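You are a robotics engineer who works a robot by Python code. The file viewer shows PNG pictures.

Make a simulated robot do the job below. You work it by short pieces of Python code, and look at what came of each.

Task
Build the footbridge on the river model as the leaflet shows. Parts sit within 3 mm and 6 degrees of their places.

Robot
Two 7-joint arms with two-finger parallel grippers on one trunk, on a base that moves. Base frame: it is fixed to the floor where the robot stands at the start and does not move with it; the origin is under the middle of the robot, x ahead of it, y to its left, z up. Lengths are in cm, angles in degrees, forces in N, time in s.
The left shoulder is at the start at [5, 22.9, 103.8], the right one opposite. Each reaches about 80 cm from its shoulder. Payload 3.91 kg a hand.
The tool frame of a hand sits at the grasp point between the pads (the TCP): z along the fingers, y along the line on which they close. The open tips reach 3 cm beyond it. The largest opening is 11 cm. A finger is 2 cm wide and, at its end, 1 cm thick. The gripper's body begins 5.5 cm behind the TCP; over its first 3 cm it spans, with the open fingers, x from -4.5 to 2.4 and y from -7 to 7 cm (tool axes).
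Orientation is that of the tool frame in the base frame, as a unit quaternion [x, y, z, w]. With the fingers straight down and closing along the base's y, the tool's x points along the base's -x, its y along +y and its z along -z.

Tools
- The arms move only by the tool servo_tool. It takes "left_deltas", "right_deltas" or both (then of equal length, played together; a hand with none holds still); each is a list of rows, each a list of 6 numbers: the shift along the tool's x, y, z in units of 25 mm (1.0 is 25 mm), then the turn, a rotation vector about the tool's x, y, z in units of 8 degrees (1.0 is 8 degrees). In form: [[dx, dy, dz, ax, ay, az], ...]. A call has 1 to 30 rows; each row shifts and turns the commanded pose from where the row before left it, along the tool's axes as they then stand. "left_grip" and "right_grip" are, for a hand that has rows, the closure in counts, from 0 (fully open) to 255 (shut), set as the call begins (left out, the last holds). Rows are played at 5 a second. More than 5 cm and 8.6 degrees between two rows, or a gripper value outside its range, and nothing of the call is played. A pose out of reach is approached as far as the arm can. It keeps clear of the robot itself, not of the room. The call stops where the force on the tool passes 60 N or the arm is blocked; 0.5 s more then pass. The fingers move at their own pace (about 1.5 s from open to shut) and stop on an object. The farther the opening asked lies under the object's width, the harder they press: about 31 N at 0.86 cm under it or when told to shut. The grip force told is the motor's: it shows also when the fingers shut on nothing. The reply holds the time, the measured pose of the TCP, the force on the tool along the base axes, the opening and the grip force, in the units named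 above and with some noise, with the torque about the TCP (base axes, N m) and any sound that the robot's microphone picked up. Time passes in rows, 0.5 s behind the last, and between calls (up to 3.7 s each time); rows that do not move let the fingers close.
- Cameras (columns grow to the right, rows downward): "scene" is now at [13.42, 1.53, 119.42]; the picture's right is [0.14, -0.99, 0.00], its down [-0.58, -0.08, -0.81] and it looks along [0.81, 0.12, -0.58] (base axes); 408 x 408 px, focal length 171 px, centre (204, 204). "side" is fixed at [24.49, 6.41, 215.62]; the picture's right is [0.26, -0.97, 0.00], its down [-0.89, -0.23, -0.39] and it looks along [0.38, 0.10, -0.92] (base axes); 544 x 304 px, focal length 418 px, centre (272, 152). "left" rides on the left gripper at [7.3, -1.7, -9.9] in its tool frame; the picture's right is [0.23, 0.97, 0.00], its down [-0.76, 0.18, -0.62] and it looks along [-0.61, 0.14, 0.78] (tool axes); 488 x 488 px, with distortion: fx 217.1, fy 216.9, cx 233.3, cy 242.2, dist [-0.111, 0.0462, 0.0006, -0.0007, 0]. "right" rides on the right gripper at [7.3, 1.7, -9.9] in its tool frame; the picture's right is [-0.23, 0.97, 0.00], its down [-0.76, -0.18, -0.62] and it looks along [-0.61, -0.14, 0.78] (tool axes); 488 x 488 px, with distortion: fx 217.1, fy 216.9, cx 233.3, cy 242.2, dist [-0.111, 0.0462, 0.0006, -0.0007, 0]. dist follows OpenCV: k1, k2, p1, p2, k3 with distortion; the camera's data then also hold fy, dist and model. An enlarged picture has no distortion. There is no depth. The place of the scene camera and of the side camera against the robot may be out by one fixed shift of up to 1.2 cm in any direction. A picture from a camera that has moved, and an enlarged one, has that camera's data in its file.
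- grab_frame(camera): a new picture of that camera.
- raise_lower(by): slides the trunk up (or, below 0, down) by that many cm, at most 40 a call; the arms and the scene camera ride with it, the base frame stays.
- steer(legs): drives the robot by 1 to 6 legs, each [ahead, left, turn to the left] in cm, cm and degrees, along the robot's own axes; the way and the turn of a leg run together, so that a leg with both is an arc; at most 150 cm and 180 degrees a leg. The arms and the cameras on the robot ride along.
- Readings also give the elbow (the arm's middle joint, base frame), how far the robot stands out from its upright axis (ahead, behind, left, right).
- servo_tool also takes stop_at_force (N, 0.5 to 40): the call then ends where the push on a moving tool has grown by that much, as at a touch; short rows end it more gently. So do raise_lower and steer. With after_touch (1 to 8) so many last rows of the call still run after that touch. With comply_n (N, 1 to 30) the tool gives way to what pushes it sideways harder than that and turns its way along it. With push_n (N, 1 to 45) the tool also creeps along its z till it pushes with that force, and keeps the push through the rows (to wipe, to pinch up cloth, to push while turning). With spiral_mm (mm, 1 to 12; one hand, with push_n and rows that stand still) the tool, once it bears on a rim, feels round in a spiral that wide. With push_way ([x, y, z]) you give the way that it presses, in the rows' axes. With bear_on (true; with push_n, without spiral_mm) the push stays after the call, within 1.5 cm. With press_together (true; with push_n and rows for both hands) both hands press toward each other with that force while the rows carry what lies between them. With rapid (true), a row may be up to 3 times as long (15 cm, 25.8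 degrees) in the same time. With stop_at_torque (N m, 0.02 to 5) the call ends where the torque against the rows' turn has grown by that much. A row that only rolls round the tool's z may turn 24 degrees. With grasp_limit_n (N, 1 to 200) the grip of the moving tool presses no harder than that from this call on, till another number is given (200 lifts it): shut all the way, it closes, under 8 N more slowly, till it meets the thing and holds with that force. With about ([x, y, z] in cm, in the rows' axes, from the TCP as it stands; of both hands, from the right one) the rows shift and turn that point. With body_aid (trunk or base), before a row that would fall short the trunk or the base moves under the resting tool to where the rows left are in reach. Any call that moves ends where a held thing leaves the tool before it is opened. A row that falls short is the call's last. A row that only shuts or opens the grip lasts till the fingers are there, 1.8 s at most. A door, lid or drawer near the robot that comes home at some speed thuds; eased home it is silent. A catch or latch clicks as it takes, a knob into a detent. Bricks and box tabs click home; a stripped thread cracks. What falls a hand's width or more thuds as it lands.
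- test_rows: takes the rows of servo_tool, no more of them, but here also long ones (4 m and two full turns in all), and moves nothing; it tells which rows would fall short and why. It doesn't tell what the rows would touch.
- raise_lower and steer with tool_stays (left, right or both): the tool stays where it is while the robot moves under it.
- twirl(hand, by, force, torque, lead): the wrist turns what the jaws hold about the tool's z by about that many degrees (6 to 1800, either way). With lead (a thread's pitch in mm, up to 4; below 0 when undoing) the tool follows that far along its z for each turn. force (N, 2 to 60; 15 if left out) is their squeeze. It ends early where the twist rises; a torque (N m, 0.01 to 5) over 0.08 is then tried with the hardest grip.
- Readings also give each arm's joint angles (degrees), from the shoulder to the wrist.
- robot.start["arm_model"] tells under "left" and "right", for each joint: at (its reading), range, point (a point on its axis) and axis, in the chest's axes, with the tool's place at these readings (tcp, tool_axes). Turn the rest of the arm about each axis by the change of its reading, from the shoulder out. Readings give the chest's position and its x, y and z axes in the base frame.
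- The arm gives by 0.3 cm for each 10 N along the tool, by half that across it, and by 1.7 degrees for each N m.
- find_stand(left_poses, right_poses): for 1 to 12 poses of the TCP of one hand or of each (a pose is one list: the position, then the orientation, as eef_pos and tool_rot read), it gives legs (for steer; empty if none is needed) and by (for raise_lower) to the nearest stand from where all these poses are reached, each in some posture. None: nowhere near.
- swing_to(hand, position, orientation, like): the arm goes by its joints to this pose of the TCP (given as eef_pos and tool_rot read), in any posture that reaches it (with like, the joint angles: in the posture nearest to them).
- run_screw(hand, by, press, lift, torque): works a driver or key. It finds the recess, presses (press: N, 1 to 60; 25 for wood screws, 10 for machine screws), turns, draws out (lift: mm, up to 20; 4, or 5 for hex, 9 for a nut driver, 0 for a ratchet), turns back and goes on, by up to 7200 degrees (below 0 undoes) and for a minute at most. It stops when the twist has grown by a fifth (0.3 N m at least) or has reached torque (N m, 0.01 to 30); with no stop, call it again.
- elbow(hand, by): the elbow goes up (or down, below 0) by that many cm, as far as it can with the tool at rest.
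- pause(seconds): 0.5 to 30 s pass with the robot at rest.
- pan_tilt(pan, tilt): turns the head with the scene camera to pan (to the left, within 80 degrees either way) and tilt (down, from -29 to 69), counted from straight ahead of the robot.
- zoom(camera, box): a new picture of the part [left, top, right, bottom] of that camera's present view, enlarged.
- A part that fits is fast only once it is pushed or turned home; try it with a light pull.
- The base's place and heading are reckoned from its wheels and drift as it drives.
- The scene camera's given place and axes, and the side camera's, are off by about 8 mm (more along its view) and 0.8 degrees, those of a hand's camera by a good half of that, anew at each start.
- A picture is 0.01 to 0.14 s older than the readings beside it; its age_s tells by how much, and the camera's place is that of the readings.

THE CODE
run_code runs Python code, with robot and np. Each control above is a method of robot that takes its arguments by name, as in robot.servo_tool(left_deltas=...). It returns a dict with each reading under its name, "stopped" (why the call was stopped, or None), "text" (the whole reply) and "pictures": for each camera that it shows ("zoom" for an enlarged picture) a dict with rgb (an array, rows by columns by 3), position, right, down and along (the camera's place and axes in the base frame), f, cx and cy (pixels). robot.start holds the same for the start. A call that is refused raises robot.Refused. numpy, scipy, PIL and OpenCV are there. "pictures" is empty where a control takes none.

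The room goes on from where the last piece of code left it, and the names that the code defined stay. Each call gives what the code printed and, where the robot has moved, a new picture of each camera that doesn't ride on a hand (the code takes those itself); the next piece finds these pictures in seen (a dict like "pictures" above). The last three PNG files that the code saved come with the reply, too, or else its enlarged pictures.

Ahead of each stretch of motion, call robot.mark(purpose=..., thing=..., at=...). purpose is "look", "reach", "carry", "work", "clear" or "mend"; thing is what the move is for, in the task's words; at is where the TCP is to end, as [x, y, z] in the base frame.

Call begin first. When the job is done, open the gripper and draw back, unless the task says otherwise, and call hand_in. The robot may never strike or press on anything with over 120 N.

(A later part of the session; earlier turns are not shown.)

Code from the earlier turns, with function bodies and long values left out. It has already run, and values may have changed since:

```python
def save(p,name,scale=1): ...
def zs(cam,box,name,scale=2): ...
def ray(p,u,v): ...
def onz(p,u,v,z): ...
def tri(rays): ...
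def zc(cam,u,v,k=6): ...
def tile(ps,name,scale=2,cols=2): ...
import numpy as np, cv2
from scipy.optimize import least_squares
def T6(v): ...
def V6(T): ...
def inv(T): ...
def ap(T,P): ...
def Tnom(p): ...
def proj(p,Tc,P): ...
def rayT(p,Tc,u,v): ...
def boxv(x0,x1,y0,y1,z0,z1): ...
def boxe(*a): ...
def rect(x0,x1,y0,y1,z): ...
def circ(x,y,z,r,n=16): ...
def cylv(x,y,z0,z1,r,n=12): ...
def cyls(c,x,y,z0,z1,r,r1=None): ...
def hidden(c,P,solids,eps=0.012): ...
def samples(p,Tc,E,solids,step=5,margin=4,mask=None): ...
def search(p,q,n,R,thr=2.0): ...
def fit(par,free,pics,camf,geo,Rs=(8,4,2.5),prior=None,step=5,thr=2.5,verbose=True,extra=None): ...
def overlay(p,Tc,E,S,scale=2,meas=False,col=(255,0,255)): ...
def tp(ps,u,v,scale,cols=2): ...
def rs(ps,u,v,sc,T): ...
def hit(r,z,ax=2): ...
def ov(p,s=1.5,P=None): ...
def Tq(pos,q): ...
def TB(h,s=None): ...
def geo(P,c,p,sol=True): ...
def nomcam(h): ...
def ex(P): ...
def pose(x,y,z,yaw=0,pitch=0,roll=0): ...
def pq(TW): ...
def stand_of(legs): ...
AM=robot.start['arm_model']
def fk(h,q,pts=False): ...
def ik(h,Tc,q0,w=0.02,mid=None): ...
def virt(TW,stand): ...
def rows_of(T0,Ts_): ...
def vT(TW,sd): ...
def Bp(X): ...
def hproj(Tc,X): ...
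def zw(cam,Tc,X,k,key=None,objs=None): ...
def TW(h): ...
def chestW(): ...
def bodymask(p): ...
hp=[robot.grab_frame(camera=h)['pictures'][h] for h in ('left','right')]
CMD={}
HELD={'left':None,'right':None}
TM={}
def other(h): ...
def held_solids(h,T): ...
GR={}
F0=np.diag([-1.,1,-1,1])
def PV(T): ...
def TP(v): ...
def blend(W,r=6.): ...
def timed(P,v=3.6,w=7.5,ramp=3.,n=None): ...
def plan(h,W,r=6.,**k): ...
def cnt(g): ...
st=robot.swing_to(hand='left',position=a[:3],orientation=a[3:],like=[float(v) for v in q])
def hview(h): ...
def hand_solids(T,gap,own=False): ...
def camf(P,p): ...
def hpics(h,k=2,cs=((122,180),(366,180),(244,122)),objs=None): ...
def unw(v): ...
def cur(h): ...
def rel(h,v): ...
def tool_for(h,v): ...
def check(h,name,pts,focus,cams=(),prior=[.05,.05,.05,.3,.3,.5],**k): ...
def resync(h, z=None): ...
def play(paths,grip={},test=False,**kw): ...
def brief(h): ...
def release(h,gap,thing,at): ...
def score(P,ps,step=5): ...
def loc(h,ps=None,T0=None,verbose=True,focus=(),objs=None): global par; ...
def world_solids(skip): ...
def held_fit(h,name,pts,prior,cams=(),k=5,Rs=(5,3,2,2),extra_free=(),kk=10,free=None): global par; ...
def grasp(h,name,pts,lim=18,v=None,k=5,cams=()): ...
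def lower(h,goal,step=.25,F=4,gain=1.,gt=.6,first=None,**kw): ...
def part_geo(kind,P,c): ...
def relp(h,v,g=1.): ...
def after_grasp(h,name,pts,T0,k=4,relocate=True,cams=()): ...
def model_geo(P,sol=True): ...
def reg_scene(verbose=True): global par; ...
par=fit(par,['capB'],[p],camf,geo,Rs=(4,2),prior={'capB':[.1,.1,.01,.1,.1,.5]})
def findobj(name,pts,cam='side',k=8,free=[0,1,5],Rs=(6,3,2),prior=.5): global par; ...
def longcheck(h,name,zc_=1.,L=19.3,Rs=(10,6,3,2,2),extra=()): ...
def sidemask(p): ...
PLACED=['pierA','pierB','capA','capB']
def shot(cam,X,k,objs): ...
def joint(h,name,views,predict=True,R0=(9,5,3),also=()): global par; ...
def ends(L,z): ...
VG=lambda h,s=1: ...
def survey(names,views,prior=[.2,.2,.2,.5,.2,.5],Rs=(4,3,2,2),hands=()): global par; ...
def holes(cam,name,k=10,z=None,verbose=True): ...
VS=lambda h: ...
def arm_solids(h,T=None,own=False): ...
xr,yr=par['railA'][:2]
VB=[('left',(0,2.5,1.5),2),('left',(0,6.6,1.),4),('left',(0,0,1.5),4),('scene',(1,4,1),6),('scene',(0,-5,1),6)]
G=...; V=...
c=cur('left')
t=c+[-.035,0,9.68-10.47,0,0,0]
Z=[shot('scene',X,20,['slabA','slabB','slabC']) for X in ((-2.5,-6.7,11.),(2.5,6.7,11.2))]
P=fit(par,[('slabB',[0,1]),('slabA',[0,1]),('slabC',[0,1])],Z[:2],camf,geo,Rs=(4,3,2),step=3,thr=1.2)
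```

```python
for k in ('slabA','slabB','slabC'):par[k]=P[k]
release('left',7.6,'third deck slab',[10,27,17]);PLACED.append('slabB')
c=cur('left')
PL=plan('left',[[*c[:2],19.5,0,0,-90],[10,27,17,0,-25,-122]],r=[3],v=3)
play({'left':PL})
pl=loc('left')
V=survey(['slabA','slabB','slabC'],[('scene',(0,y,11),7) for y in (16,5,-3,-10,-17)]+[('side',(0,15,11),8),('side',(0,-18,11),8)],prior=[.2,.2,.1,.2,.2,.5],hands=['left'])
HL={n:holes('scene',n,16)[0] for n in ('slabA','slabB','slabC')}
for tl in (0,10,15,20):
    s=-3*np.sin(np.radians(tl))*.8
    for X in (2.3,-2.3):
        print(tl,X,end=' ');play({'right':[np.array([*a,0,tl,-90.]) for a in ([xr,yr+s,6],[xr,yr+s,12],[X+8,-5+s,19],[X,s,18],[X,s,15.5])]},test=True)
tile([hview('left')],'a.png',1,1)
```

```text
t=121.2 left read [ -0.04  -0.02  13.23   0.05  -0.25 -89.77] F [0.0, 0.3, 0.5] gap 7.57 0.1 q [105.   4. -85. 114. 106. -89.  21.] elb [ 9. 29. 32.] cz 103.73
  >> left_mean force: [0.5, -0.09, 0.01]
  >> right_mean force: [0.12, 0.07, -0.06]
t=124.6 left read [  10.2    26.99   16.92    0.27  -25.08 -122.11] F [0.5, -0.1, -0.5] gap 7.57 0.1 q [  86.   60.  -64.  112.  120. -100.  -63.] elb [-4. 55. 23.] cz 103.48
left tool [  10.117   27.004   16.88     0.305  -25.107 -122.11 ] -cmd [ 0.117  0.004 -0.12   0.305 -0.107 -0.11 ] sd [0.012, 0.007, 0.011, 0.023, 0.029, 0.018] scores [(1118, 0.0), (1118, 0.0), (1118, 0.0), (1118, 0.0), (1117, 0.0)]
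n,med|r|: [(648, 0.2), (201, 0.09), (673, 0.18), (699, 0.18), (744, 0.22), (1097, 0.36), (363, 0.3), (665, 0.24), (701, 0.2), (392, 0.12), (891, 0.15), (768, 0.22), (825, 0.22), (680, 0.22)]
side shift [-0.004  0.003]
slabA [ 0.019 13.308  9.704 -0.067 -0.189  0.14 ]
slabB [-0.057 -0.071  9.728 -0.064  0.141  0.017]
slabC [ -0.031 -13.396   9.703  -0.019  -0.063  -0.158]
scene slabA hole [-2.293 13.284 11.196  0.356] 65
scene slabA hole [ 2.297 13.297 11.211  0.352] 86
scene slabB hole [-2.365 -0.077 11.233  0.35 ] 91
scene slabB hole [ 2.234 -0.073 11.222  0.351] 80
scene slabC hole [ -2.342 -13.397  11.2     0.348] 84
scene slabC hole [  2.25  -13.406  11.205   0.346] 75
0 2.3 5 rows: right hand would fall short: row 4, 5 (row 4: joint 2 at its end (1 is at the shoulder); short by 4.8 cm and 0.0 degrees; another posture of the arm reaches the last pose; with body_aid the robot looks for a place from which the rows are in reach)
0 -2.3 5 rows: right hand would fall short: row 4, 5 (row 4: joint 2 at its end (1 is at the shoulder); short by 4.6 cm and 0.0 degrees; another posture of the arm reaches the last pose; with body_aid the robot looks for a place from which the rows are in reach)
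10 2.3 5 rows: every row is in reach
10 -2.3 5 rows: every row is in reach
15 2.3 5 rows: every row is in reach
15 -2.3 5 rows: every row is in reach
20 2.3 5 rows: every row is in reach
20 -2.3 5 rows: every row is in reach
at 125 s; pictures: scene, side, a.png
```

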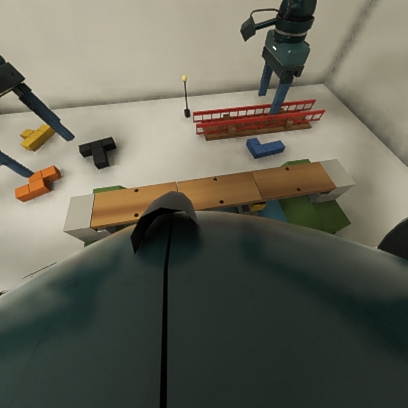

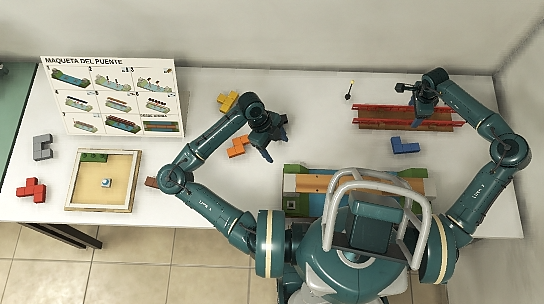

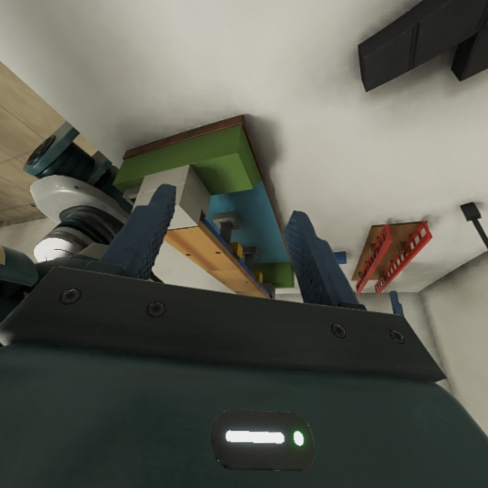

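```python
Z=[shot('scene',(26.7,y,1.3),30,['railA']) for y in (-6.66,-20,-33.33)]
for p in Z:p['occ']=[]
Tc=T6(par['scene'])
for p,y in zip(Z,(-6.66,-20,-33.33)):
    P=dict(par);P['H']=np.array([26.704,y,.283]);gf=lambda P,c,p,s:(cyls(c,P['H'][0],P['H'][1],.8,1.25,P['H'][2]),[])
    P=fit(P,[('H',[1,2])],[p],camf,gf,Rs=(6,4,3),step=2,verbose=False,thr=1.5);print(P['H'])
tile(Z+[shot('scene',(26.7,-10.5,2),14,['railA'])],'a.png',1,4)
g,pg=findobj('railA',[(0,17,1.5),(0,-17,1.5)],cam='scene',k=8,free=[0,1,2,4,5])
```

```text
[26.704 -6.654  0.268]
[ 26.704 -19.996   0.279]
[ 26.704 -33.359   0.295]
n,med|r|: [(525, 0.25), (534, 0.16)]
railA [ 26.722 -19.993   1.43    0.     -0.061  -0.025] moved [ 0.017  0.005 -0.007  0.     0.026 -0.021] score 404.88106912116405
at 125 s; pictures: a.png
```

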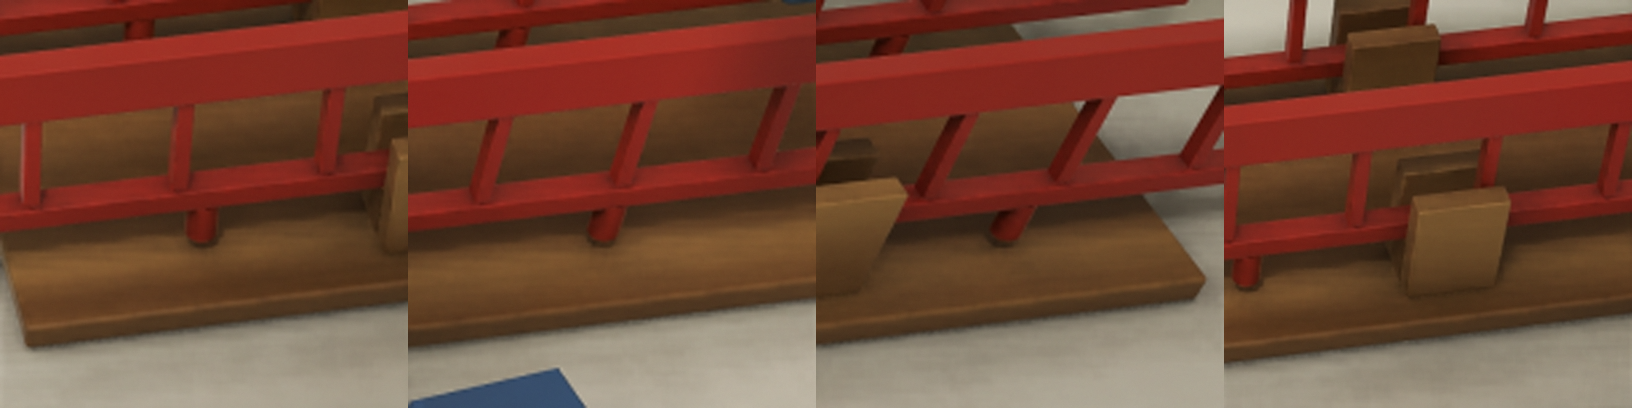

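```python
par['rp']=13.35;par['rpr']=.277
TL=17.;pr_=loc('right')
gr=relp('right',[xr+.01,yr-2*np.sin(np.radians(TL)),6.0,0,TL,-90])
robot.mark(purpose='reach',thing='first railing',at=Bp(gr))
play({'right':plan('right',[gr+[0,0,2,0,0,0],gr],r=1,n=11)},grip={'right':2.6})
pr_=loc('right');d=V6(F0@inv(TM['right'])@T6(par['railA'])@T6([0,0,2.7,0,0,0]));print(d)
tile([hview('right'),ov(pr_[2],1)],'a.png',.9,2)
```

```text
right tool [ 26.728 -19.958  11.311  -0.255  -0.203 -90.132] -cmd [ 0.024  0.04  -0.189 -0.255 -0.203 -0.132] sd [0.004, 0.011, 0.008, 0.024, 0.045, 0.014] scores [(1514, 0.0), (1514, 0.0), (1514, 0.0), (1514, 0.0), (1514, 0.0)]
t=127.1 right read [ 26.57 -20.46   5.93  -0.47  16.75 -90.11] F [1.2, -0.1, -0.5] gap 2.52 0.0 q [-63. 137.  48.  81. -50.  65. -70.] elb [  0. -37.  33.] cz 103.48
right tool [ 26.669 -20.518   5.927  -0.303  16.742 -90.052] -cmd [-0.021  0.104 -0.262 -0.303 -0.258 -0.118] sd [0.002, 0.015, 0.006, 0.02, 0.047, 0.017] scores [(1249, 0.0), (1248, 0.0), (1247, 0.0), (1245, 0.0), (380, 0.22)]
[  0.017   0.041  -1.864 -16.742  -0.372  90.071]
at 127 s; pictures: scene, side, a.png
```

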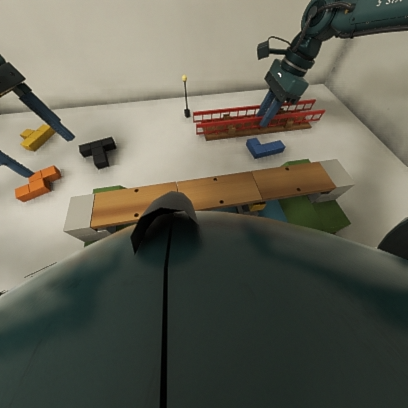

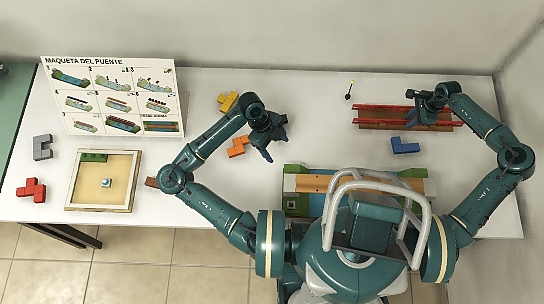

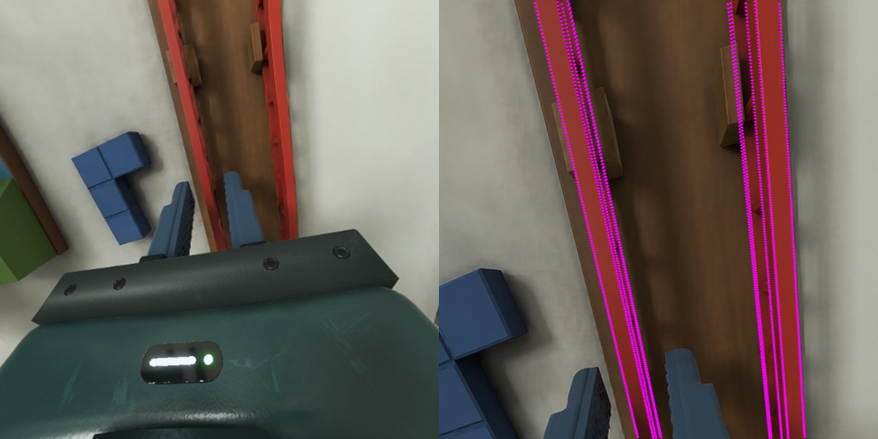

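```python
T0=TM['right'].copy()
play({'right':[cur('right')]},grip={'right':0},grasp_limit_n=26)
HELD['right']='railA';assert .4<st['right_finger_gap']<.7
g,pg=findobj('railA',[(0,17,1.5),(0,-17,1.5)],cam='side',k=8);GR['right']=inv(T0)@T6(g);print(V6(F0@GR['right']))
goal=tool_for('right',[2.26,-.06,12.85,0,0,0])+[-.1,-.14,.15,.15,0,.15];c=cur('right');print(goal)
PR=plan('right',[[*c[:2],11,0,TL,c[5]],[c[0]-5,c[1]+2,19.5,0,TL,c[5]],[*goal[:2],20,*goal[3:]],goal],r=[1.5,5,2.5],v=2.6)
robot.mark(purpose='carry',thing='first railing',at=Bp(tool_for('right',[2.3,0,11.2,0,0,0])))
play({'right':PR})
VR=[('scene',(0,18.5,1.5),8),('scene',(0,-18.5,1.5),8),('scene',(0,13.35,-.3),14),('scene',(0,-13.35,-.3),14),('side',(0,17,1.5),9),('side',(0,-18.5,1.5),9),('left',(0,15.5,.5),8),('right',(0,4,3),2)]
G,V=joint('right','railA',VR)
tile([ov(V[i],1.2) for i in (2,3,6)],'a.png',1,3)
```

```text
t=128.5 right read [ 26.57 -20.46   5.93  -0.41  16.65 -90.19] F [-0.2, 0.0, -0.1] gap 0.48 30.5 q [-63. 137.  48.  81. -50.  65. -70.] elb [  0. -37.  33.] cz 103.48
  >> left_mean force: [0.18, 0.19, -0.05]
  >> right_mean force: [0.03, 0.16, -0.02]
n,med|r|: [(635, 0.2), (84, 0.2)]
railA [ 26.689 -19.986   1.437   0.     -0.087   0.031] moved [-0.015  0.011  0.     0.     0.     0.035] score 281.00810890251165
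[  0.784   0.043  -4.453 -16.743  -0.362  90.105]
[  2.147  -0.732  17.49   -0.243  16.742 -89.959]
t=133.0 right read [  2.17  -0.56  17.28  -0.51  16.58 -90.21] F [0.3, -0.2, -1.0] gap 0.48 29.7 q [-38. 143.  64. 132. -49.  56. -13.] elb [ -4. -34.  43.] cz 103.66
right tool [  2.228  -0.628  17.221  -0.598  16.646 -90.159] -cmd [ 0.081  0.104 -0.269 -0.355 -0.096 -0.2  ] sd [0.005, 0.007, 0.008, 0.021, 0.04, 0.018] scores [(1053, 0.0), (1053, 0.0), (1053, 0.0), (1053, 0.0), (1053, 0.0)]
predicted [ 2.226 -0.103 12.73  -0.096  0.196  0.009]
n,med|r|: [(572, 0.27), (338, 0.22), (542, 0.32), (4, 1.14), (1121, 0.5), (293, 0.26), (496, 0.63), (1311, 0.27), (587, 0.39), (565, 0.15), (235, 0.16), (594, 0.23), (230, 0.11), (896, 0.21)]
railA [ 2.212 -0.12  12.716  0.147 -0.117  0.114] in hand [  0.804   0.029  -4.461 -16.502  -0.632  90.295] [0.002, 0.004, 0.003, 0.011, 0.029, 0.008] scene [ -15.331    5.379   35.056 -150.494   -0.409 -100.576]
at 133 s; pictures: scene, side, a.png
```

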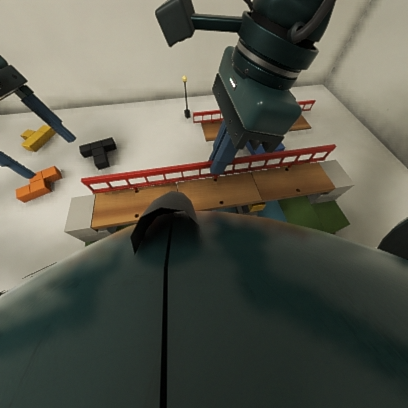

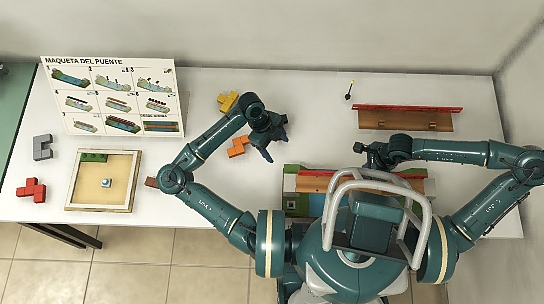

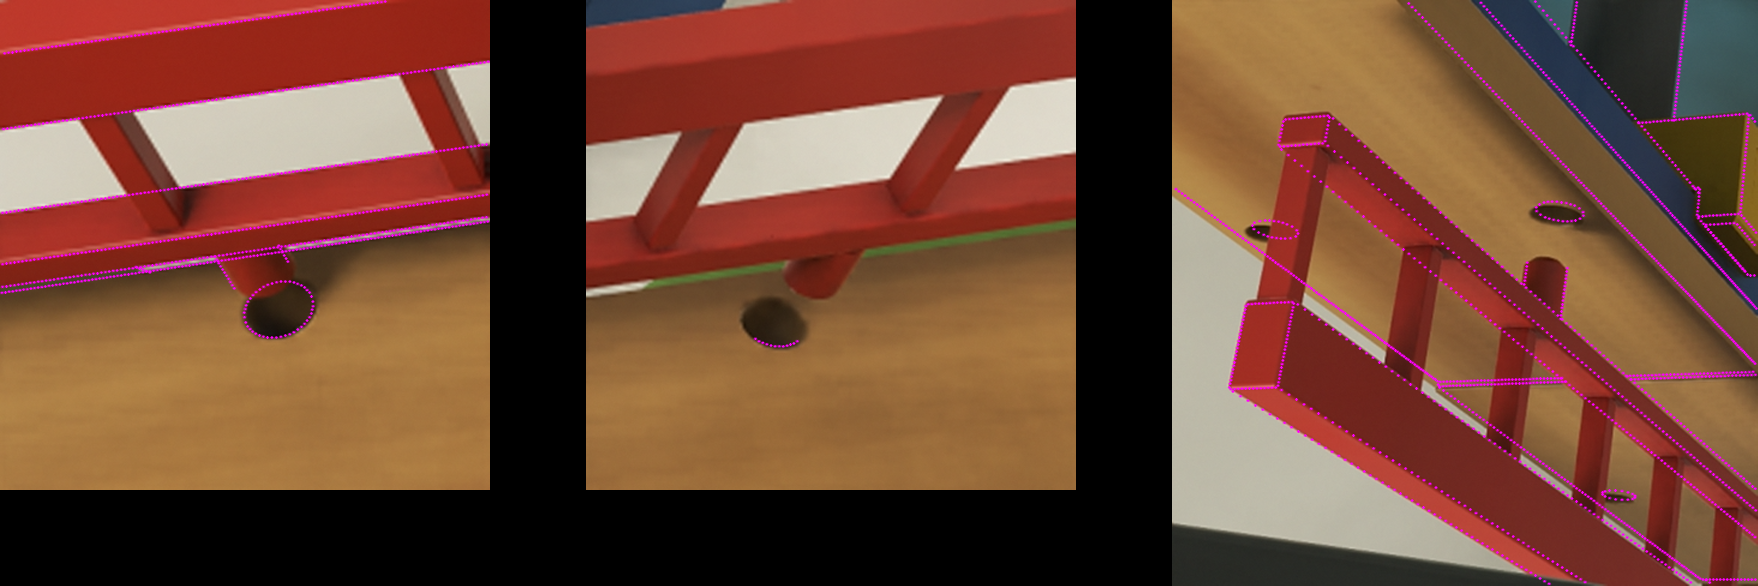

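```python
_pg3=part_geo
def part_geo(kind,P,c):
    E,S=_pg3(kind,P,c)
    if kind=='rail':
        E=np.concatenate([E]+[circ(0,s*P['rp'],-P['rpl'],P['rpr'],12) for s in (1,0,-1)]);S=S+[cylv(0,s*P['rp'],-P['rpl'],0,P['rpr']) for s in (1,0,-1)]
    return E,S
def railcheck(name,sg,extra=(),predict=True,held=True):
    global par
    h='right';pl=loc('left',verbose=False);ps=loc(h,verbose=False);SP=reg_scene(False)
    if predict: par[name]=V6(TM[h]@GR[h])
    ob=['model']+[o for o in PLACED if o!=name]+[name];To=T6(par[name])
    V=[shot(c,ap(To,X),k,[name]) for c,X,k in VR+[('scene',(0,0,-.3),14)]];WS=world_solids([name])
    for p in V:
        if p['cam']=='scene':p['occ']=hand_solids(TM[h],st[h+'_finger_gap'])
        p['occ0']=p['occ'];p['occ']=p['occ']+WS
    par=fit(par,[name],V,camf,geo,Rs=(9,5,3),prior={name:[.1,.1,.1,.3,.1,.3]},step=3,verbose=False)
    for p in V:p['objs']=ob;p['occ']=p['occ0']
    sl=['slabA','slabB','slabC']
    par=fit(par,[name,'scene','Tright','Tleft',('side',[0,1])]+[(s,[0,1]) for s in sl]+list(extra),V+SP+ps+pl,camf,geo,Rs=(3,2,2),prior={name:[.2,.2,.2,.5,.3,.5],'scene':[.1]*3+[.02]*3,'Tright':.05,'Tleft':.05,'side':.02,**{s:.05 for s in sl}},step=4)
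    To=T6(par[name]);G=inv(TM[h])@To
    err=np.array([ap(To,[0,s*par['rp'],-par['rpl']])-ap(T6(par[n]),[sg*2.3,0,1.5]) for s,n in zip((1,0,-1),sl)])
    print(name,par[name],'in hand',V6(F0@G),'tool-cmd',unw(PV(TM[h]))-cur(h));print('pin-hole\n',err,'slabs',[par[s][:2] for s in sl])
    return G,V,err
G,V,err=railcheck('railA',1,extra=['rpl','rpr','rp']);print(par['rpl'],par['rpr'],par['rp'],par['side'])
tile([ov(V[i],1.) for i in (2,8,3,6)],'a.png',.85,4)
```

```text
n,med|r|: [(592, 0.29), (341, 0.23), (556, 0.31), (9, 1.73), (1125, 0.37), (293, 0.28), (1014, 0.33), (1298, 0.19), (353, 0.3), (578, 0.2), (534, 0.16), (246, 0.13), (585, 0.16), (234, 0.12), (889, 0.18), (767, 0.28), (664, 0.24), (660, 0.26)]
railA [ 2.207 -0.129 12.701 -0.003 -0.003  0.016] in hand [  0.817   0.024  -4.473 -16.656  -0.553  90.167] tool-cmd [ 0.082  0.104 -0.27  -0.356 -0.09  -0.198]
pin-hole
 [[-0.098 -0.095  0.738]
 [-0.029 -0.072  0.727]
 [-0.043 -0.071  0.745]] slabs [array([ 0.007, 13.312]), array([-0.067, -0.059]), array([ -0.044, -13.406])]
0.750408096764922 0.29249178801019315 13.353416547664297 [ -42.231   26.079  135.789 -157.161   -0.014  -88.035]
at 133 s; pictures: a.png
```

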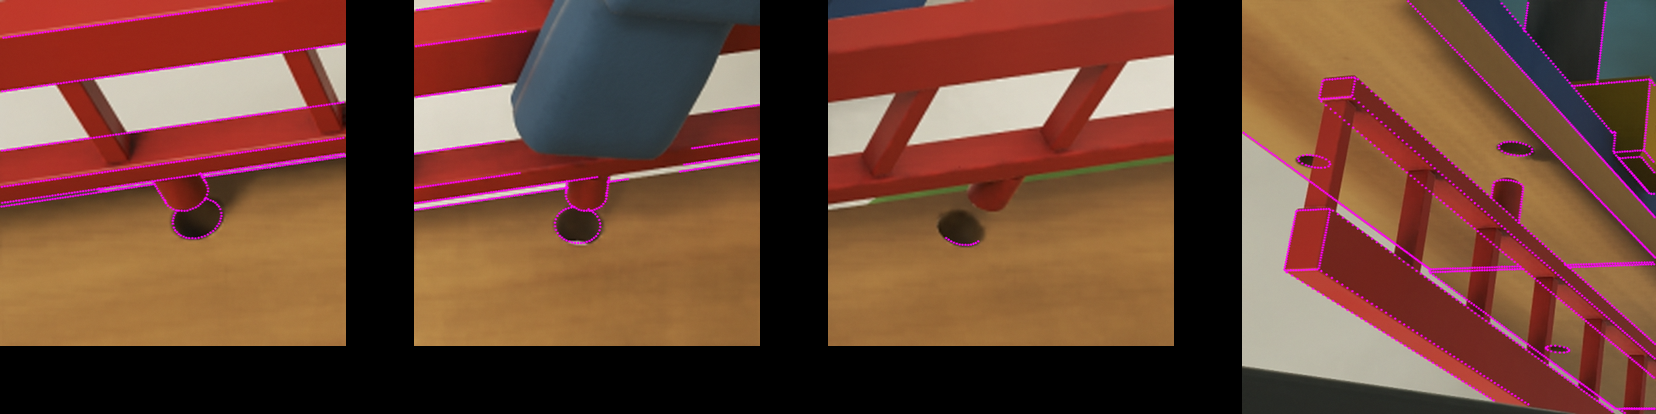

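```python
def nudge(h,d,dyaw=0,n=3,F=0,first=False):
    c=cur(h);t=c+np.r_[d,0,0,dyaw]
    zs_=np.linspace(c[2],t[2],n+1)[(0 if first else 1):]
    play({h:[np.r_[t[:2],z,t[3:]] for z in zs_]},**({'stop_at_force':F} if F else {}))
def corr(err): m=(err.max(0)+err.min(0))/2;return -m[:2],np.degrees((err[0,0]-err[2,0])/26.7)
GR['right']=G;d,dy=corr(err)
nudge('right',[*(d*.8),-.48],dy*.5)
G,V,err=railcheck('railA',1);GR['right']=G
if np.linalg.norm(err[:,:2],axis=1).max()<.075:
    d,dy=corr(err);nudge('right',[*(d*.5),-.5],dy*.3,n=4,F=3)
    G,V,err=railcheck('railA',1)
    if st['stopped']: resync('right')
tile([V[i] for i in (2,8,3,6)],'a.png',.8,4)
```

```text
t=134.0 right read [  2.31  -0.38  16.8   -0.4   16.81 -90.19] F [0.3, -0.5, -0.2] gap 0.48 30.0 q [-39. 143.  63. 132. -50.  55. -12.] elb [ -4. -34.  44.] cz 103.66
n,med|r|: [(534, 0.2), (317, 0.19), (479, 0.35), (1136, 0.36), (305, 0.28), (1024, 0.38), (1241, 0.21), (280, 0.41), (539, 0.2), (494, 0.14), (145, 0.13), (532, 0.16), (226, 0.08), (778, 0.16), (722, 0.22), (654, 0.24), (672, 0.22)]
railA [ 2.301 -0.058 12.217 -0.019  0.067  0.052] in hand [  0.953   0.033  -4.44  -16.718  -0.387  90.114] tool-cmd [ 0.108  0.245 -0.266 -0.248 -0.044 -0.07 ]
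pin-hole
 [[-0.02  -0.021  0.25 ]
 [ 0.056 -0.003  0.244]
 [ 0.055 -0.001  0.265]] slabs [array([ 0.013, 13.309]), array([-0.06 , -0.058]), array([ -0.041, -13.405])]
t=135.1 right read [  2.24  -0.53  16.15  -0.4   16.81 -90.19] F [-0.2, 1.0, -0.1] gap 0.48 30.5 q [-39. 144.  63. 132. -51.  54. -12.] elb [ -4. -34.  44.] cz 103.66
n,med|r|: [(559, 0.27), (308, 0.25), (484, 0.4), (1149, 0.34), (335, 0.31), (1091, 0.38), (1320, 0.19), (255, 0.36), (545, 0.36), (523, 0.19), (133, 0.11), (609, 0.15), (220, 0.1), (860, 0.17), (730, 0.22), (670, 0.23), (672, 0.23)]
railA [ 2.259 -0.039 11.713  0.02   0.058  0.047] in hand [  0.814   0.027  -4.482 -16.662  -0.513  90.171] tool-cmd [ 0.091  0.114 -0.269 -0.382 -0.062 -0.083]
pin-hole
 [[-0.036 -0.005 -0.245]
 [ 0.008  0.023 -0.26 ]
 [ 0.002  0.023 -0.248]] slabs [array([-0.012, 13.313]), array([-0.053, -0.064]), array([ -0.031, -13.409])]
at 135 s; pictures: scene, side, a.png
```

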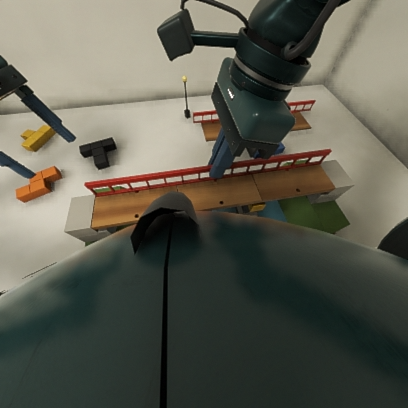

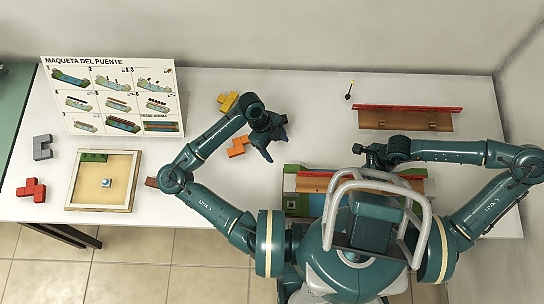

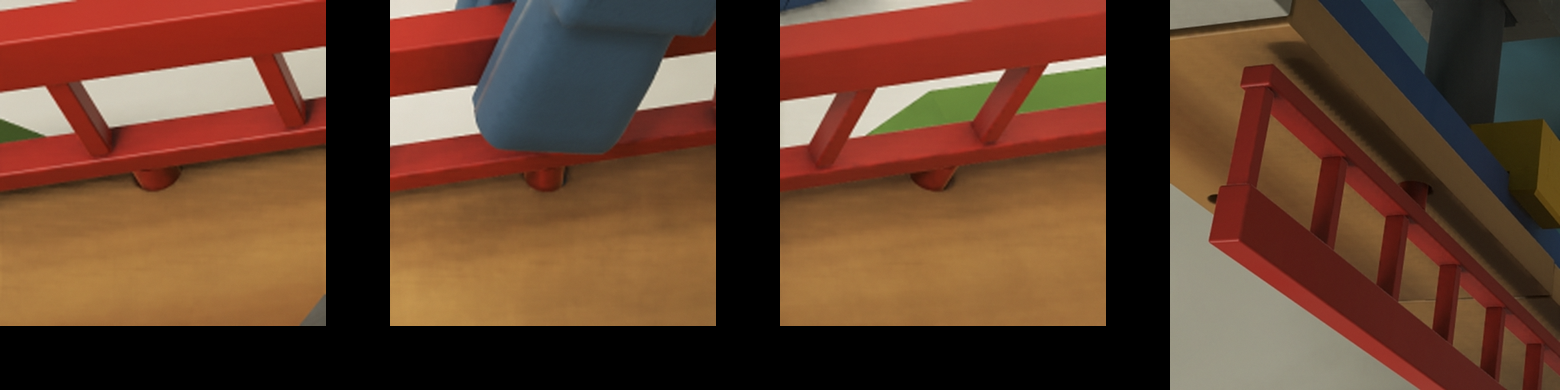

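```python
GR['right']=G
nudge('right',[0,0,-.56],0,n=3,F=6)
G,V,err=railcheck('railA',1)
if st['stopped']: resync('right')
tile([V[i] for i in (0,1,6)],'a.png',.9,3)
xr2,yr2=par['railB'][:2]
for start,seed in (([4,-24,22,0,0,-90],[-10,112,35,132,-55,88,-40]),([6,-18,22,0,0,-90],[-25,125,45,128,-50,85,-35])):
    q0,e0=ik('right',inv(chestW())@TP(start),np.array(seed,float))
    q1,e=ik('right',inv(chestW())@TP([xr2,yr2,15,0,0,-90]),np.array([110,36,-110,62,-72,88,-58.]));print(q0,q1,e0,e)
    for t in np.linspace(0,1,7):
        T,P,_=fk('right',q0+(q1-q0)*t,True);print(PV(chestW()@T).round(),ap(chestW(),P[3]).round())
```

```text
t=136.0 right read [  2.36  -0.41  15.74  -0.4   16.81 -90.19] F [0.4, 0.1, 0.3] gap 0.48 30.0 q [-42. 143.  65. 133. -54.  56. -10.] elb [ -4. -34.  42.] cz 103.7
n,med|r|: [(555, 0.21), (326, 0.19), (565, 0.4), (1161, 0.35), (311, 0.23), (1142, 0.39), (1326, 0.22), (285, 0.32), (570, 0.17), (548, 0.2), (198, 0.21), (601, 0.2), (216, 0.1), (833, 0.17), (745, 0.2), (670, 0.25), (668, 0.21)]
railA [ 2.251 -0.017 11.245  0.013  0.019  0.061] in hand [  0.808   0.025  -4.464 -16.697  -0.463  90.148] tool-cmd [ 0.078  0.134 -0.197 -0.284 -0.034 -0.033]
pin-hole
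 [[-0.034  0.019 -0.715]
 [ 0.004  0.033 -0.729]
 [ 0.004  0.038 -0.715]] slabs [array([-0.025, 13.311]), array([-0.057, -0.052]), array([ -0.038, -13.402])]
[ -5.596 116.421  31.532 125.469 -54.28   93.153 -44.823] [ 108.824   32.119 -106.143   60.534  -73.331   92.792  -63.498] 9.561926021847344e-05 0.00024590353323581494
[  4. -24.  22.   0.   0. -90.] [-18. -44.  38.]
[   7.  -31.   21.    1.   16. -103.] [-21. -47.  31.]
[  11.  -33.   16.   -4.   30. -110.] [-19. -48.  24.]
[  17.  -30.   12.  -10.   36. -110.] [-13. -46.  19.]
[  22.  -25.    9.  -12.   33. -104.] [ -5. -43.  19.]
[ 27. -20.   9.  -8.  21. -94.] [  2. -38.  24.]
[ 32. -20.  15.   0.   0. -90.] [  5. -32.  32.]
[-20.463 125.832  45.922 123.601 -51.31   87.045 -36.947] [ 108.824   32.119 -106.143   60.534  -73.331   92.792  -63.498] 0.00011502631925994905 0.00024590353323581494
[  6. -18.  22.   0.   0. -90.] [-13. -41.  41.]
[   9.  -29.   23.    3.   14. -109.] [-20. -46.  35.]
[  12.  -35.   19.   -3.   29. -119.] [-20. -48.  27.]
[  16.  -34.   12.  -12.   36. -121.] [-15. -47.  20.]
[  22.  -27.    8.  -14.   35. -112.] [ -7. -44.  18.]
[ 27. -21.   9.  -9.  23. -98.] [  1. -38.  23.]
[ 32. -20.  15.   0.   0. -90.] [  5. -32.  32.]
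at 136 s; pictures: scene, side, a.png
```

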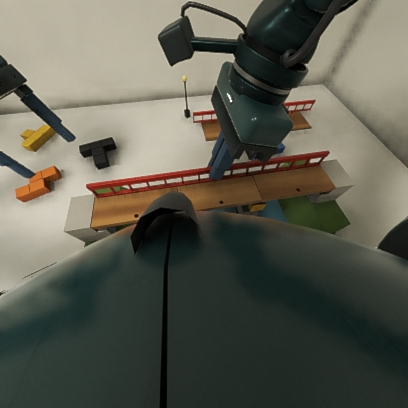

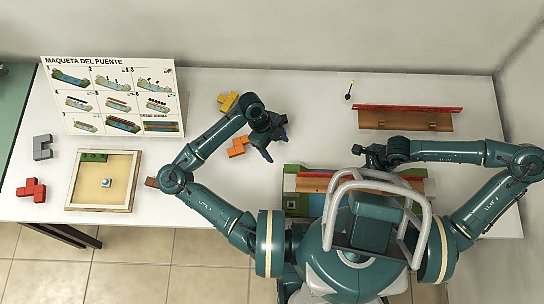

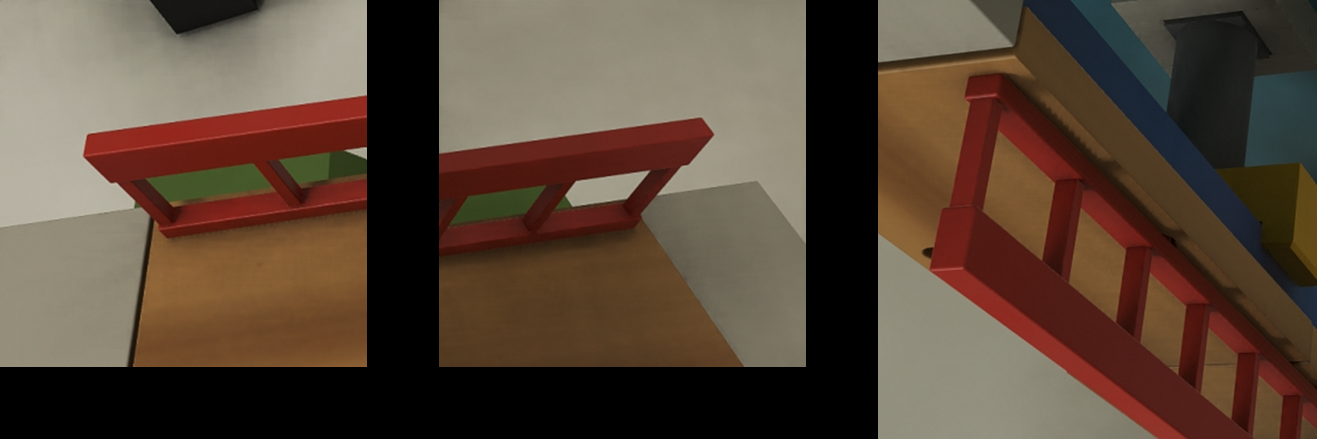

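```python
release('right',2.6,'first railing',[2.3,0,21]);PLACED.append('railA')
for tl in (12,15,17,20):
    s=-2*np.sin(np.radians(tl))
    for X in ([xr2,yr2+s,6],[xr2,yr2+s,11],[-2.3,s,15.7]):
        q,e=ik('right',inv(chestW())@TP([*X,0,tl,-90]),np.array([-55,140,50,100,-55,64,-40.]));print(tl,np.round(X,1),q.round(1),round(e,2))
    c=cur('right')
    play({'right':[np.array([*a,0,tl,-90.]) for a in ([c[0],c[1],22],[12,-9,21],[22,-17,18],[xr2,yr2+s,11],[xr2,yr2+s,6],[xr2,yr2+s,11],[24,-17,20],[10,-7,22],[-2.3,s,22],[-2.3,s,18],[-2.3,s,15.6])]},test=True)
save(hp[0],'a.png',.1)
```

```text
t=136.8 right read [  2.28  -0.47  15.8   -0.4   16.81 -90.19] F [0.3, -0.1, -0.8] gap 2.58 0.1 q [-42. 143.  65. 133. -54.  56. -10.] elb [ -3. -34.  42.] cz 103.7
  >> left_mean force: [-0.3, 0.05, -0.15]
  >> right_mean force: [-0.15, -0.1, 0.17]
12 [ 32.3 -20.4   6. ] [-66.  147.   44.3  66.  -45.   67.2 -75. ] 0.79
12 [ 32.3 -20.4  11. ] [-65.5 147.   52.   61.5 -48.6  76.6 -73.5] 0.0
12 [-2.3 -0.4 15.7] [-46.  143.7  76.  139.2 -56.8  62.    3.7] 0.0
11 rows: right hand would fall short: row 5 (row 5: joint 1, 2 at its end (1 is at the shoulder); short by 3.8 cm and 0.0 degrees; another posture of the arm reaches the last pose; with body_aid the robot looks for a place from which the rows are in reach)
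15 [ 32.3 -20.5   6. ] [-66.  147.   42.7  64.7 -40.3  66.6 -78.3] 0.62
15 [ 32.3 -20.5  11. ] [-65.  146.7  49.9  60.9 -44.2  75.4 -76.1] 0.0
15 [-2.3 -0.5 15.7] [-43.7 141.7  73.2 140.4 -56.2  58.1   1.5] 0.0
11 rows: right hand would fall short: row 5 (row 5: joint 1, 2 at its end (1 is at the shoulder); short by 2.5 cm and 0.0 degrees; another posture of the arm reaches the last pose; with body_aid the robot looks for a place from which the rows are in reach)
17 [ 32.3 -20.6   6. ] [-66.  147.   41.6  63.9 -37.1  66.3 -80.6] 0.54
17 [ 32.3 -20.6  11. ] [-64.9 146.3  49.1  60.5 -41.7  74.9 -77.7] 0.0
17 [-2.3 -0.6 15.7] [-43.4 140.1  72.3 141.2 -56.4  56.3   0.6] 0.0
11 rows: right hand would fall short: row 5 (row 5: joint 1, 2 at its end (1 is at the shoulder); short by 2.2 cm and 0.0 degrees; another posture of the arm reaches the last pose; with body_aid the robot looks for a place from which the rows are in reach)
20 [ 32.3 -20.7   6. ] [-66.  147.   39.7  62.8 -32.2  66.  -84. ] 0.45
20 [ 32.3 -20.7  11. ] [-64.8 145.8  47.7  59.8 -37.8  74.4 -80.2] 0.0
20 [-2.3 -0.7 15.7] [-41.2 138.1  69.2 142.4 -55.7  52.5  -1.9] 0.0
11 rows: right hand would fall short: row 5 (row 5: joint 1, 2 at its end (1 is at the shoulder); short by 1.7 cm and 0.0 degrees; another posture of the arm reaches the last pose; with body_aid the robot looks for a place from which the rows are in reach)
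at 137 s; pictures: scene, side, a.png
```

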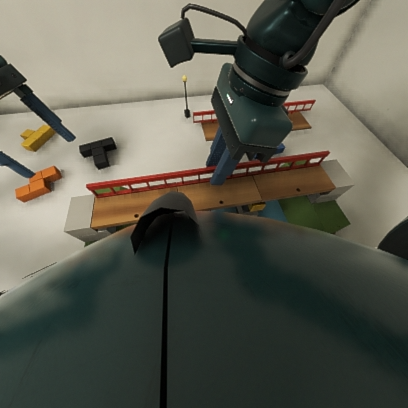

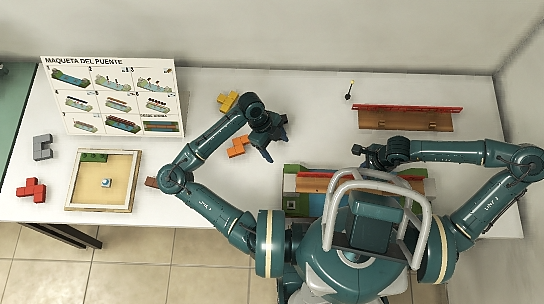

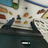

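```python
c=cur('right')
PR=plan('right',[[c[0],c[1]-1,23,0,TL,-90],[11,-20,24,0,0,-90]],r=[3],v=3)
robot.mark(purpose='reach',thing='second railing',at=Bp([xr2,yr2,6]))
play({'right':PR});TM['right']=TW('right')
q0=np.array(st['right_joint angles'])
for end,sq in (([xr2,yr2,19,0,0,-90],90),([xr2,yr2,19,0,0,-90],105),([28,yr2,20,0,0,-90],90),([28,yr2,20,0,0,-90],105)):
    q1,e=ik('right',inv(chestW())@TP(end),np.array([sq,40,-sq+15,70,-72,98,-58.]),w=.1)
    o=[]
    for t in np.linspace(0,1,11):
        T,P,_=fk('right',q0+(q1-q0)*t,True);T=chestW()@T;H=np.concatenate(hand_solids(T,2.6));o.append([H[:,2].min(),H[:,1].min(),H[:,0].min(),ap(chestW(),P[3])[1],ap(chestW(),P[3])[2],-abs(PV(T)[4])])
    print(end,q1.round(),round(e,2),np.min(o,0).round(1))
pl=loc('left',verbose=False)
V=survey(['railA'],[('scene',(2.3,y,12.5),7) for y in (17,-17)]+[('side',(2.3,15,12),8),('side',(2.3,-18,12),8),('left',(2.3,16,12),8)],prior=[.2,.2,.1,.3,2,.5],hands=['left'],Rs=(6,4,2,2))
tile([ov(V[0],1.1),ov(V[4],1)],'a.png',.9,2)
```

```text
t=139.5 right read [ 11.02 -19.66  23.88  -0.04  -0.32 -90.02] F [-0.6, -0.4, -0.2] gap 2.58 0.0 q [-35. 125.  60. 111. -57.  96. -40.] elb [ -9. -41.  39.] cz 103.81
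[np.float64(32.302174637472376), np.float64(-19.99560331198534), 19, 0, 0, -90] [ 110.   31. -101.   57.  -75.   99.  -64.] 0.0 [  4.7 -58.1  -0.1 -47.8  17.3 -35. ]
[np.float64(32.302174637472376), np.float64(-19.99560331198534), 19, 0, 0, -90] [ 112.   30. -105.   57.  -72.   97.  -65.] 0.0 [  4.5 -58.    0.  -47.8  17.4 -36. ]
[28, np.float64(-19.99560331198534), 20, 0, 0, -90] [ 114.   38. -101.   72.  -73.   99.  -57.] 0.0 [  8.2 -55.   -0.5 -47.8  19.1 -32.4]
[28, np.float64(-19.99560331198534), 20, 0, 0, -90] [ 116.   38. -106.   72.  -71.   97.  -58.] 0.0 [  8.  -55.   -0.4 -47.8  19.2 -33.6]
n,med|r|: [(658, 0.16), (711, 0.22), (1240, 0.32), (542, 0.34), (1105, 0.41), (950, 0.18), (991, 0.19), (768, 0.18), (573, 0.16), (819, 0.22), (690, 0.25), (685, 0.24)]
side shift [ 0.    -0.004]
railA [ 2.246 -0.013 11.246 -0.007 -0.096  0.051]
at 140 s; pictures: scene, side, a.png
```

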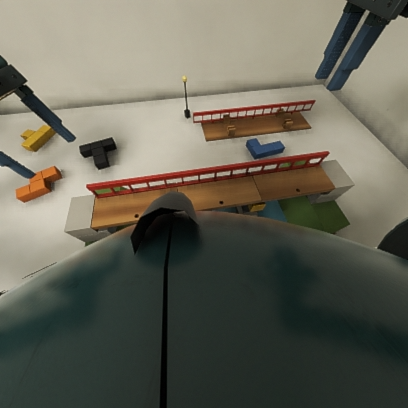

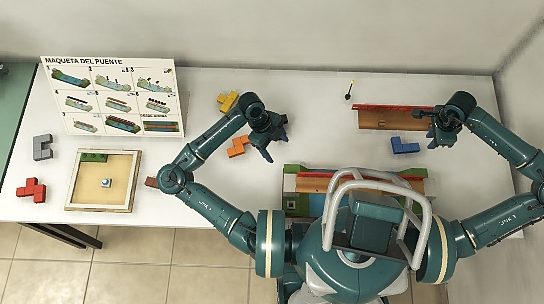

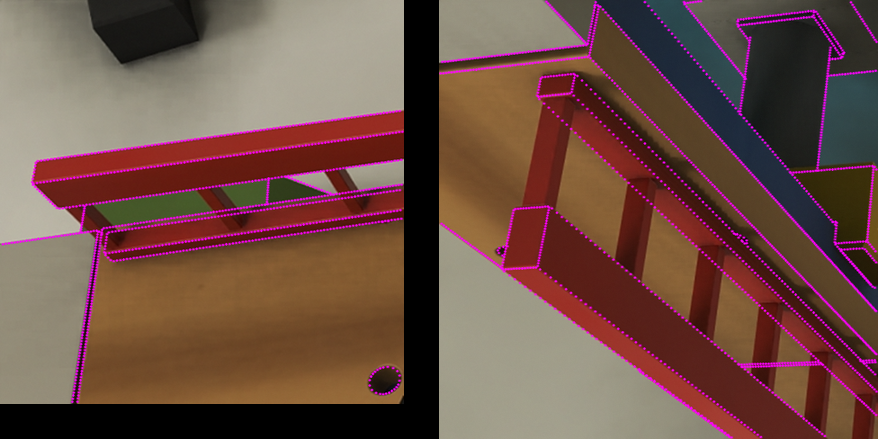

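```python
def ik1(h,Tc,q0,q1):
    rg=np.array(AM[h]['range'])[1:]
    def r(x):
        T=fk(h,np.r_[q1,x]);return np.r_[(T[:3,3]-Tc[:3,3]),cv2.Rodrigues(T[:3,:3]@Tc[:3,:3].T)[0].ravel()*30]
    s=least_squares(r,np.clip(q0[1:],rg[:,0]+1,rg[:,1]-1),bounds=(rg[:,0],rg[:,1]),max_nfev=60);return np.r_[q1,s.x],np.linalg.norm(s.fun)
R=[]
for X,Y,Z_ in ((14,-22,22),(18,-22,22),(22,-22,21),(25,-21,21),(18,-20,20)):
  for sq in (85,95,105):
    end=[X,Y,Z_,0,0,-90];q1,e=ik1('right',inv(chestW())@TP(end),np.array([sq,50,-sq+25,90,-75,105,-55.]),sq)
    o=[]
    for t in np.linspace(0,1,11):
        T,P,_=fk('right',q0+(q1-q0)*t,True);T=chestW()@T;H=np.concatenate(hand_solids(T,2.6));near=H[(H[:,0]<6)&(H[:,1]>-27)]
        o.append([H[:,2].min(),H[:,1].min(),near[:,2].min() if len(near) else 99,T[2,3],ap(chestW(),P[3])[2],-abs(PV(T)[4])])
    print(end[:3],q1.round(),round(e,2),np.min(o,0).round(1))
```

```text
[14, -22, 22] [ 85.  60. -55. 111. -81. 115. -37.] 3.38 [ 14.1 -46.2  23.5  17.5  20.4 -15.1]
[14, -22, 22] [ 95.  59. -65. 108. -77. 115. -37.] 1.3 [ 14.5 -47.2  24.5  18.   21.4 -16.6]
[14, -22, 22] [105.  59. -76. 107. -74. 113. -38.] 0.0 [ 14.8 -47.8  25.2  18.3  22.  -18.3]
[18, -22, 22] [ 85.  55. -56. 103. -86. 115. -42.] 3.67 [ 13.1 -48.6  29.3  16.5  19.4 -16.8]
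[18, -22, 22] [ 95.  54. -66.  99. -82. 115. -42.] 1.3 [ 13.5 -49.6  29.3  17.   20.3 -18.5]
[18, -22, 22] [105.  54. -78.  98. -77. 112. -43.] 0.0 [ 13.7 -50.   29.3  17.2  21.1 -20.7]
[22, -22, 21] [ 85.  49. -57.  94. -92. 115. -47.] 3.23 [ 11.5 -51.1  29.3  14.9  18.3 -18.3]
[22, -22, 21] [ 95.  48. -68.  89. -87. 115. -48.] 0.56 [ 11.8 -52.2  29.3  15.3  19.2 -20.4]
[22, -22, 21] [105.  49. -82.  88. -80. 109. -49.] 0.0 [ 11.8 -52.2  29.3  15.4  20.3 -23.2]
[25, -21, 21] [ 85.  44. -57.  86. -96. 115. -50.] 3.45 [ 10.3 -53.1  29.3  13.7  17.2 -20.1]
[25, -21, 21] [ 95.  43. -68.  81. -90. 115. -51.] 0.51 [ 10.5 -54.2  29.3  14.1  18.1 -22.7]
[25, -21, 21] [105.  44. -83.  80. -82. 109. -52.] 0.0 [ 10.5 -54.   29.3  14.1  19.4 -25.9]
[18, -20, 20] [ 85.  52. -58. 103. -86. 115. -39.] 2.32 [ 11.9 -48.6  29.3  15.4  18.8 -17. ]
[18, -20, 20] [ 95.  51. -68. 100. -82. 114. -39.] 0.0 [ 12.4 -49.4  29.3  16.   19.7 -18.7]
[18, -20, 20] [105.  53. -82. 100. -77. 108. -40.] 0.0 [ 12.4 -49.4  29.3  16.   20.9 -21.4]
at 140 s; pictures: none, as the robot has not moved
```

```python
end=[18,-20,20,0,0,-90];q1,e=ik1('right',inv(chestW())@TP(end),np.array([105,50,-80,90,-75,105,-55.]),105);a=pq(TP(end))
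st=robot.swing_to(hand='right',position=a[:3],orientation=a[3:],like=[float(v) for v in q1]);brief('right');CMD['right']=TP(end)
assert not st['stopped']
play({'right':plan('right',[[xr2,yr2,15,0,0,-90],[xr2,yr2,9.5,0,0,-90]],r=[4],v=3)})
pr_=loc('right');SP=reg_scene()
g,pg=findobj('railB',[(0,17,1.5),(0,-17,1.5)],cam='scene',k=8)
tile([hview('right')],'a.png',.8,1)
```

```text
t=144.6 right read [ 18.05 -20.03  20.08   0.32  -0.04 -90.02] F [-0.5, 0.2, 0.0] gap 2.58 0.1 q [105.  53. -82. 100. -77. 108. -40.] elb [ -2. -41.  29.] cz 103.62
t=146.9 right read [ 32.38 -20.06   9.36   0.25   0.05 -90.02] F [-0.4, 0.2, -0.5] gap 2.58 0.0 q [ 95.  35. -91.  64. -87.  94. -61.] elb [  5. -33.  26.] cz 103.74
right tool [ 32.284 -20.105   9.399   0.271   0.009 -90.031] -cmd [-0.018 -0.11  -0.101  0.271  0.009 -0.031] sd [0.003, 0.02, 0.022, 0.046, 0.09, 0.018] scores [(1037, 0.0), (1036, 0.0), (1036, 0.0), (1036, 0.0), (530, 0.3)]
n,med|r|: [(749, 0.15), (789, 0.17), (625, 0.13), (454, 0.16)]
scene [ -15.367    5.405   35.088 -150.427   -0.44  -100.577] [ 0.009  0.013  0.058 -0.005 -0.012 -0.003]
n,med|r|: [(525, 0.16), (532, 0.13)]
railB [ 32.302 -19.986   1.437   0.     -0.089  -0.   ] moved [-0.     0.01   0.     0.     0.     0.003] score 504.8330433593213
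at 147 s; pictures: scene, side, a.png
```

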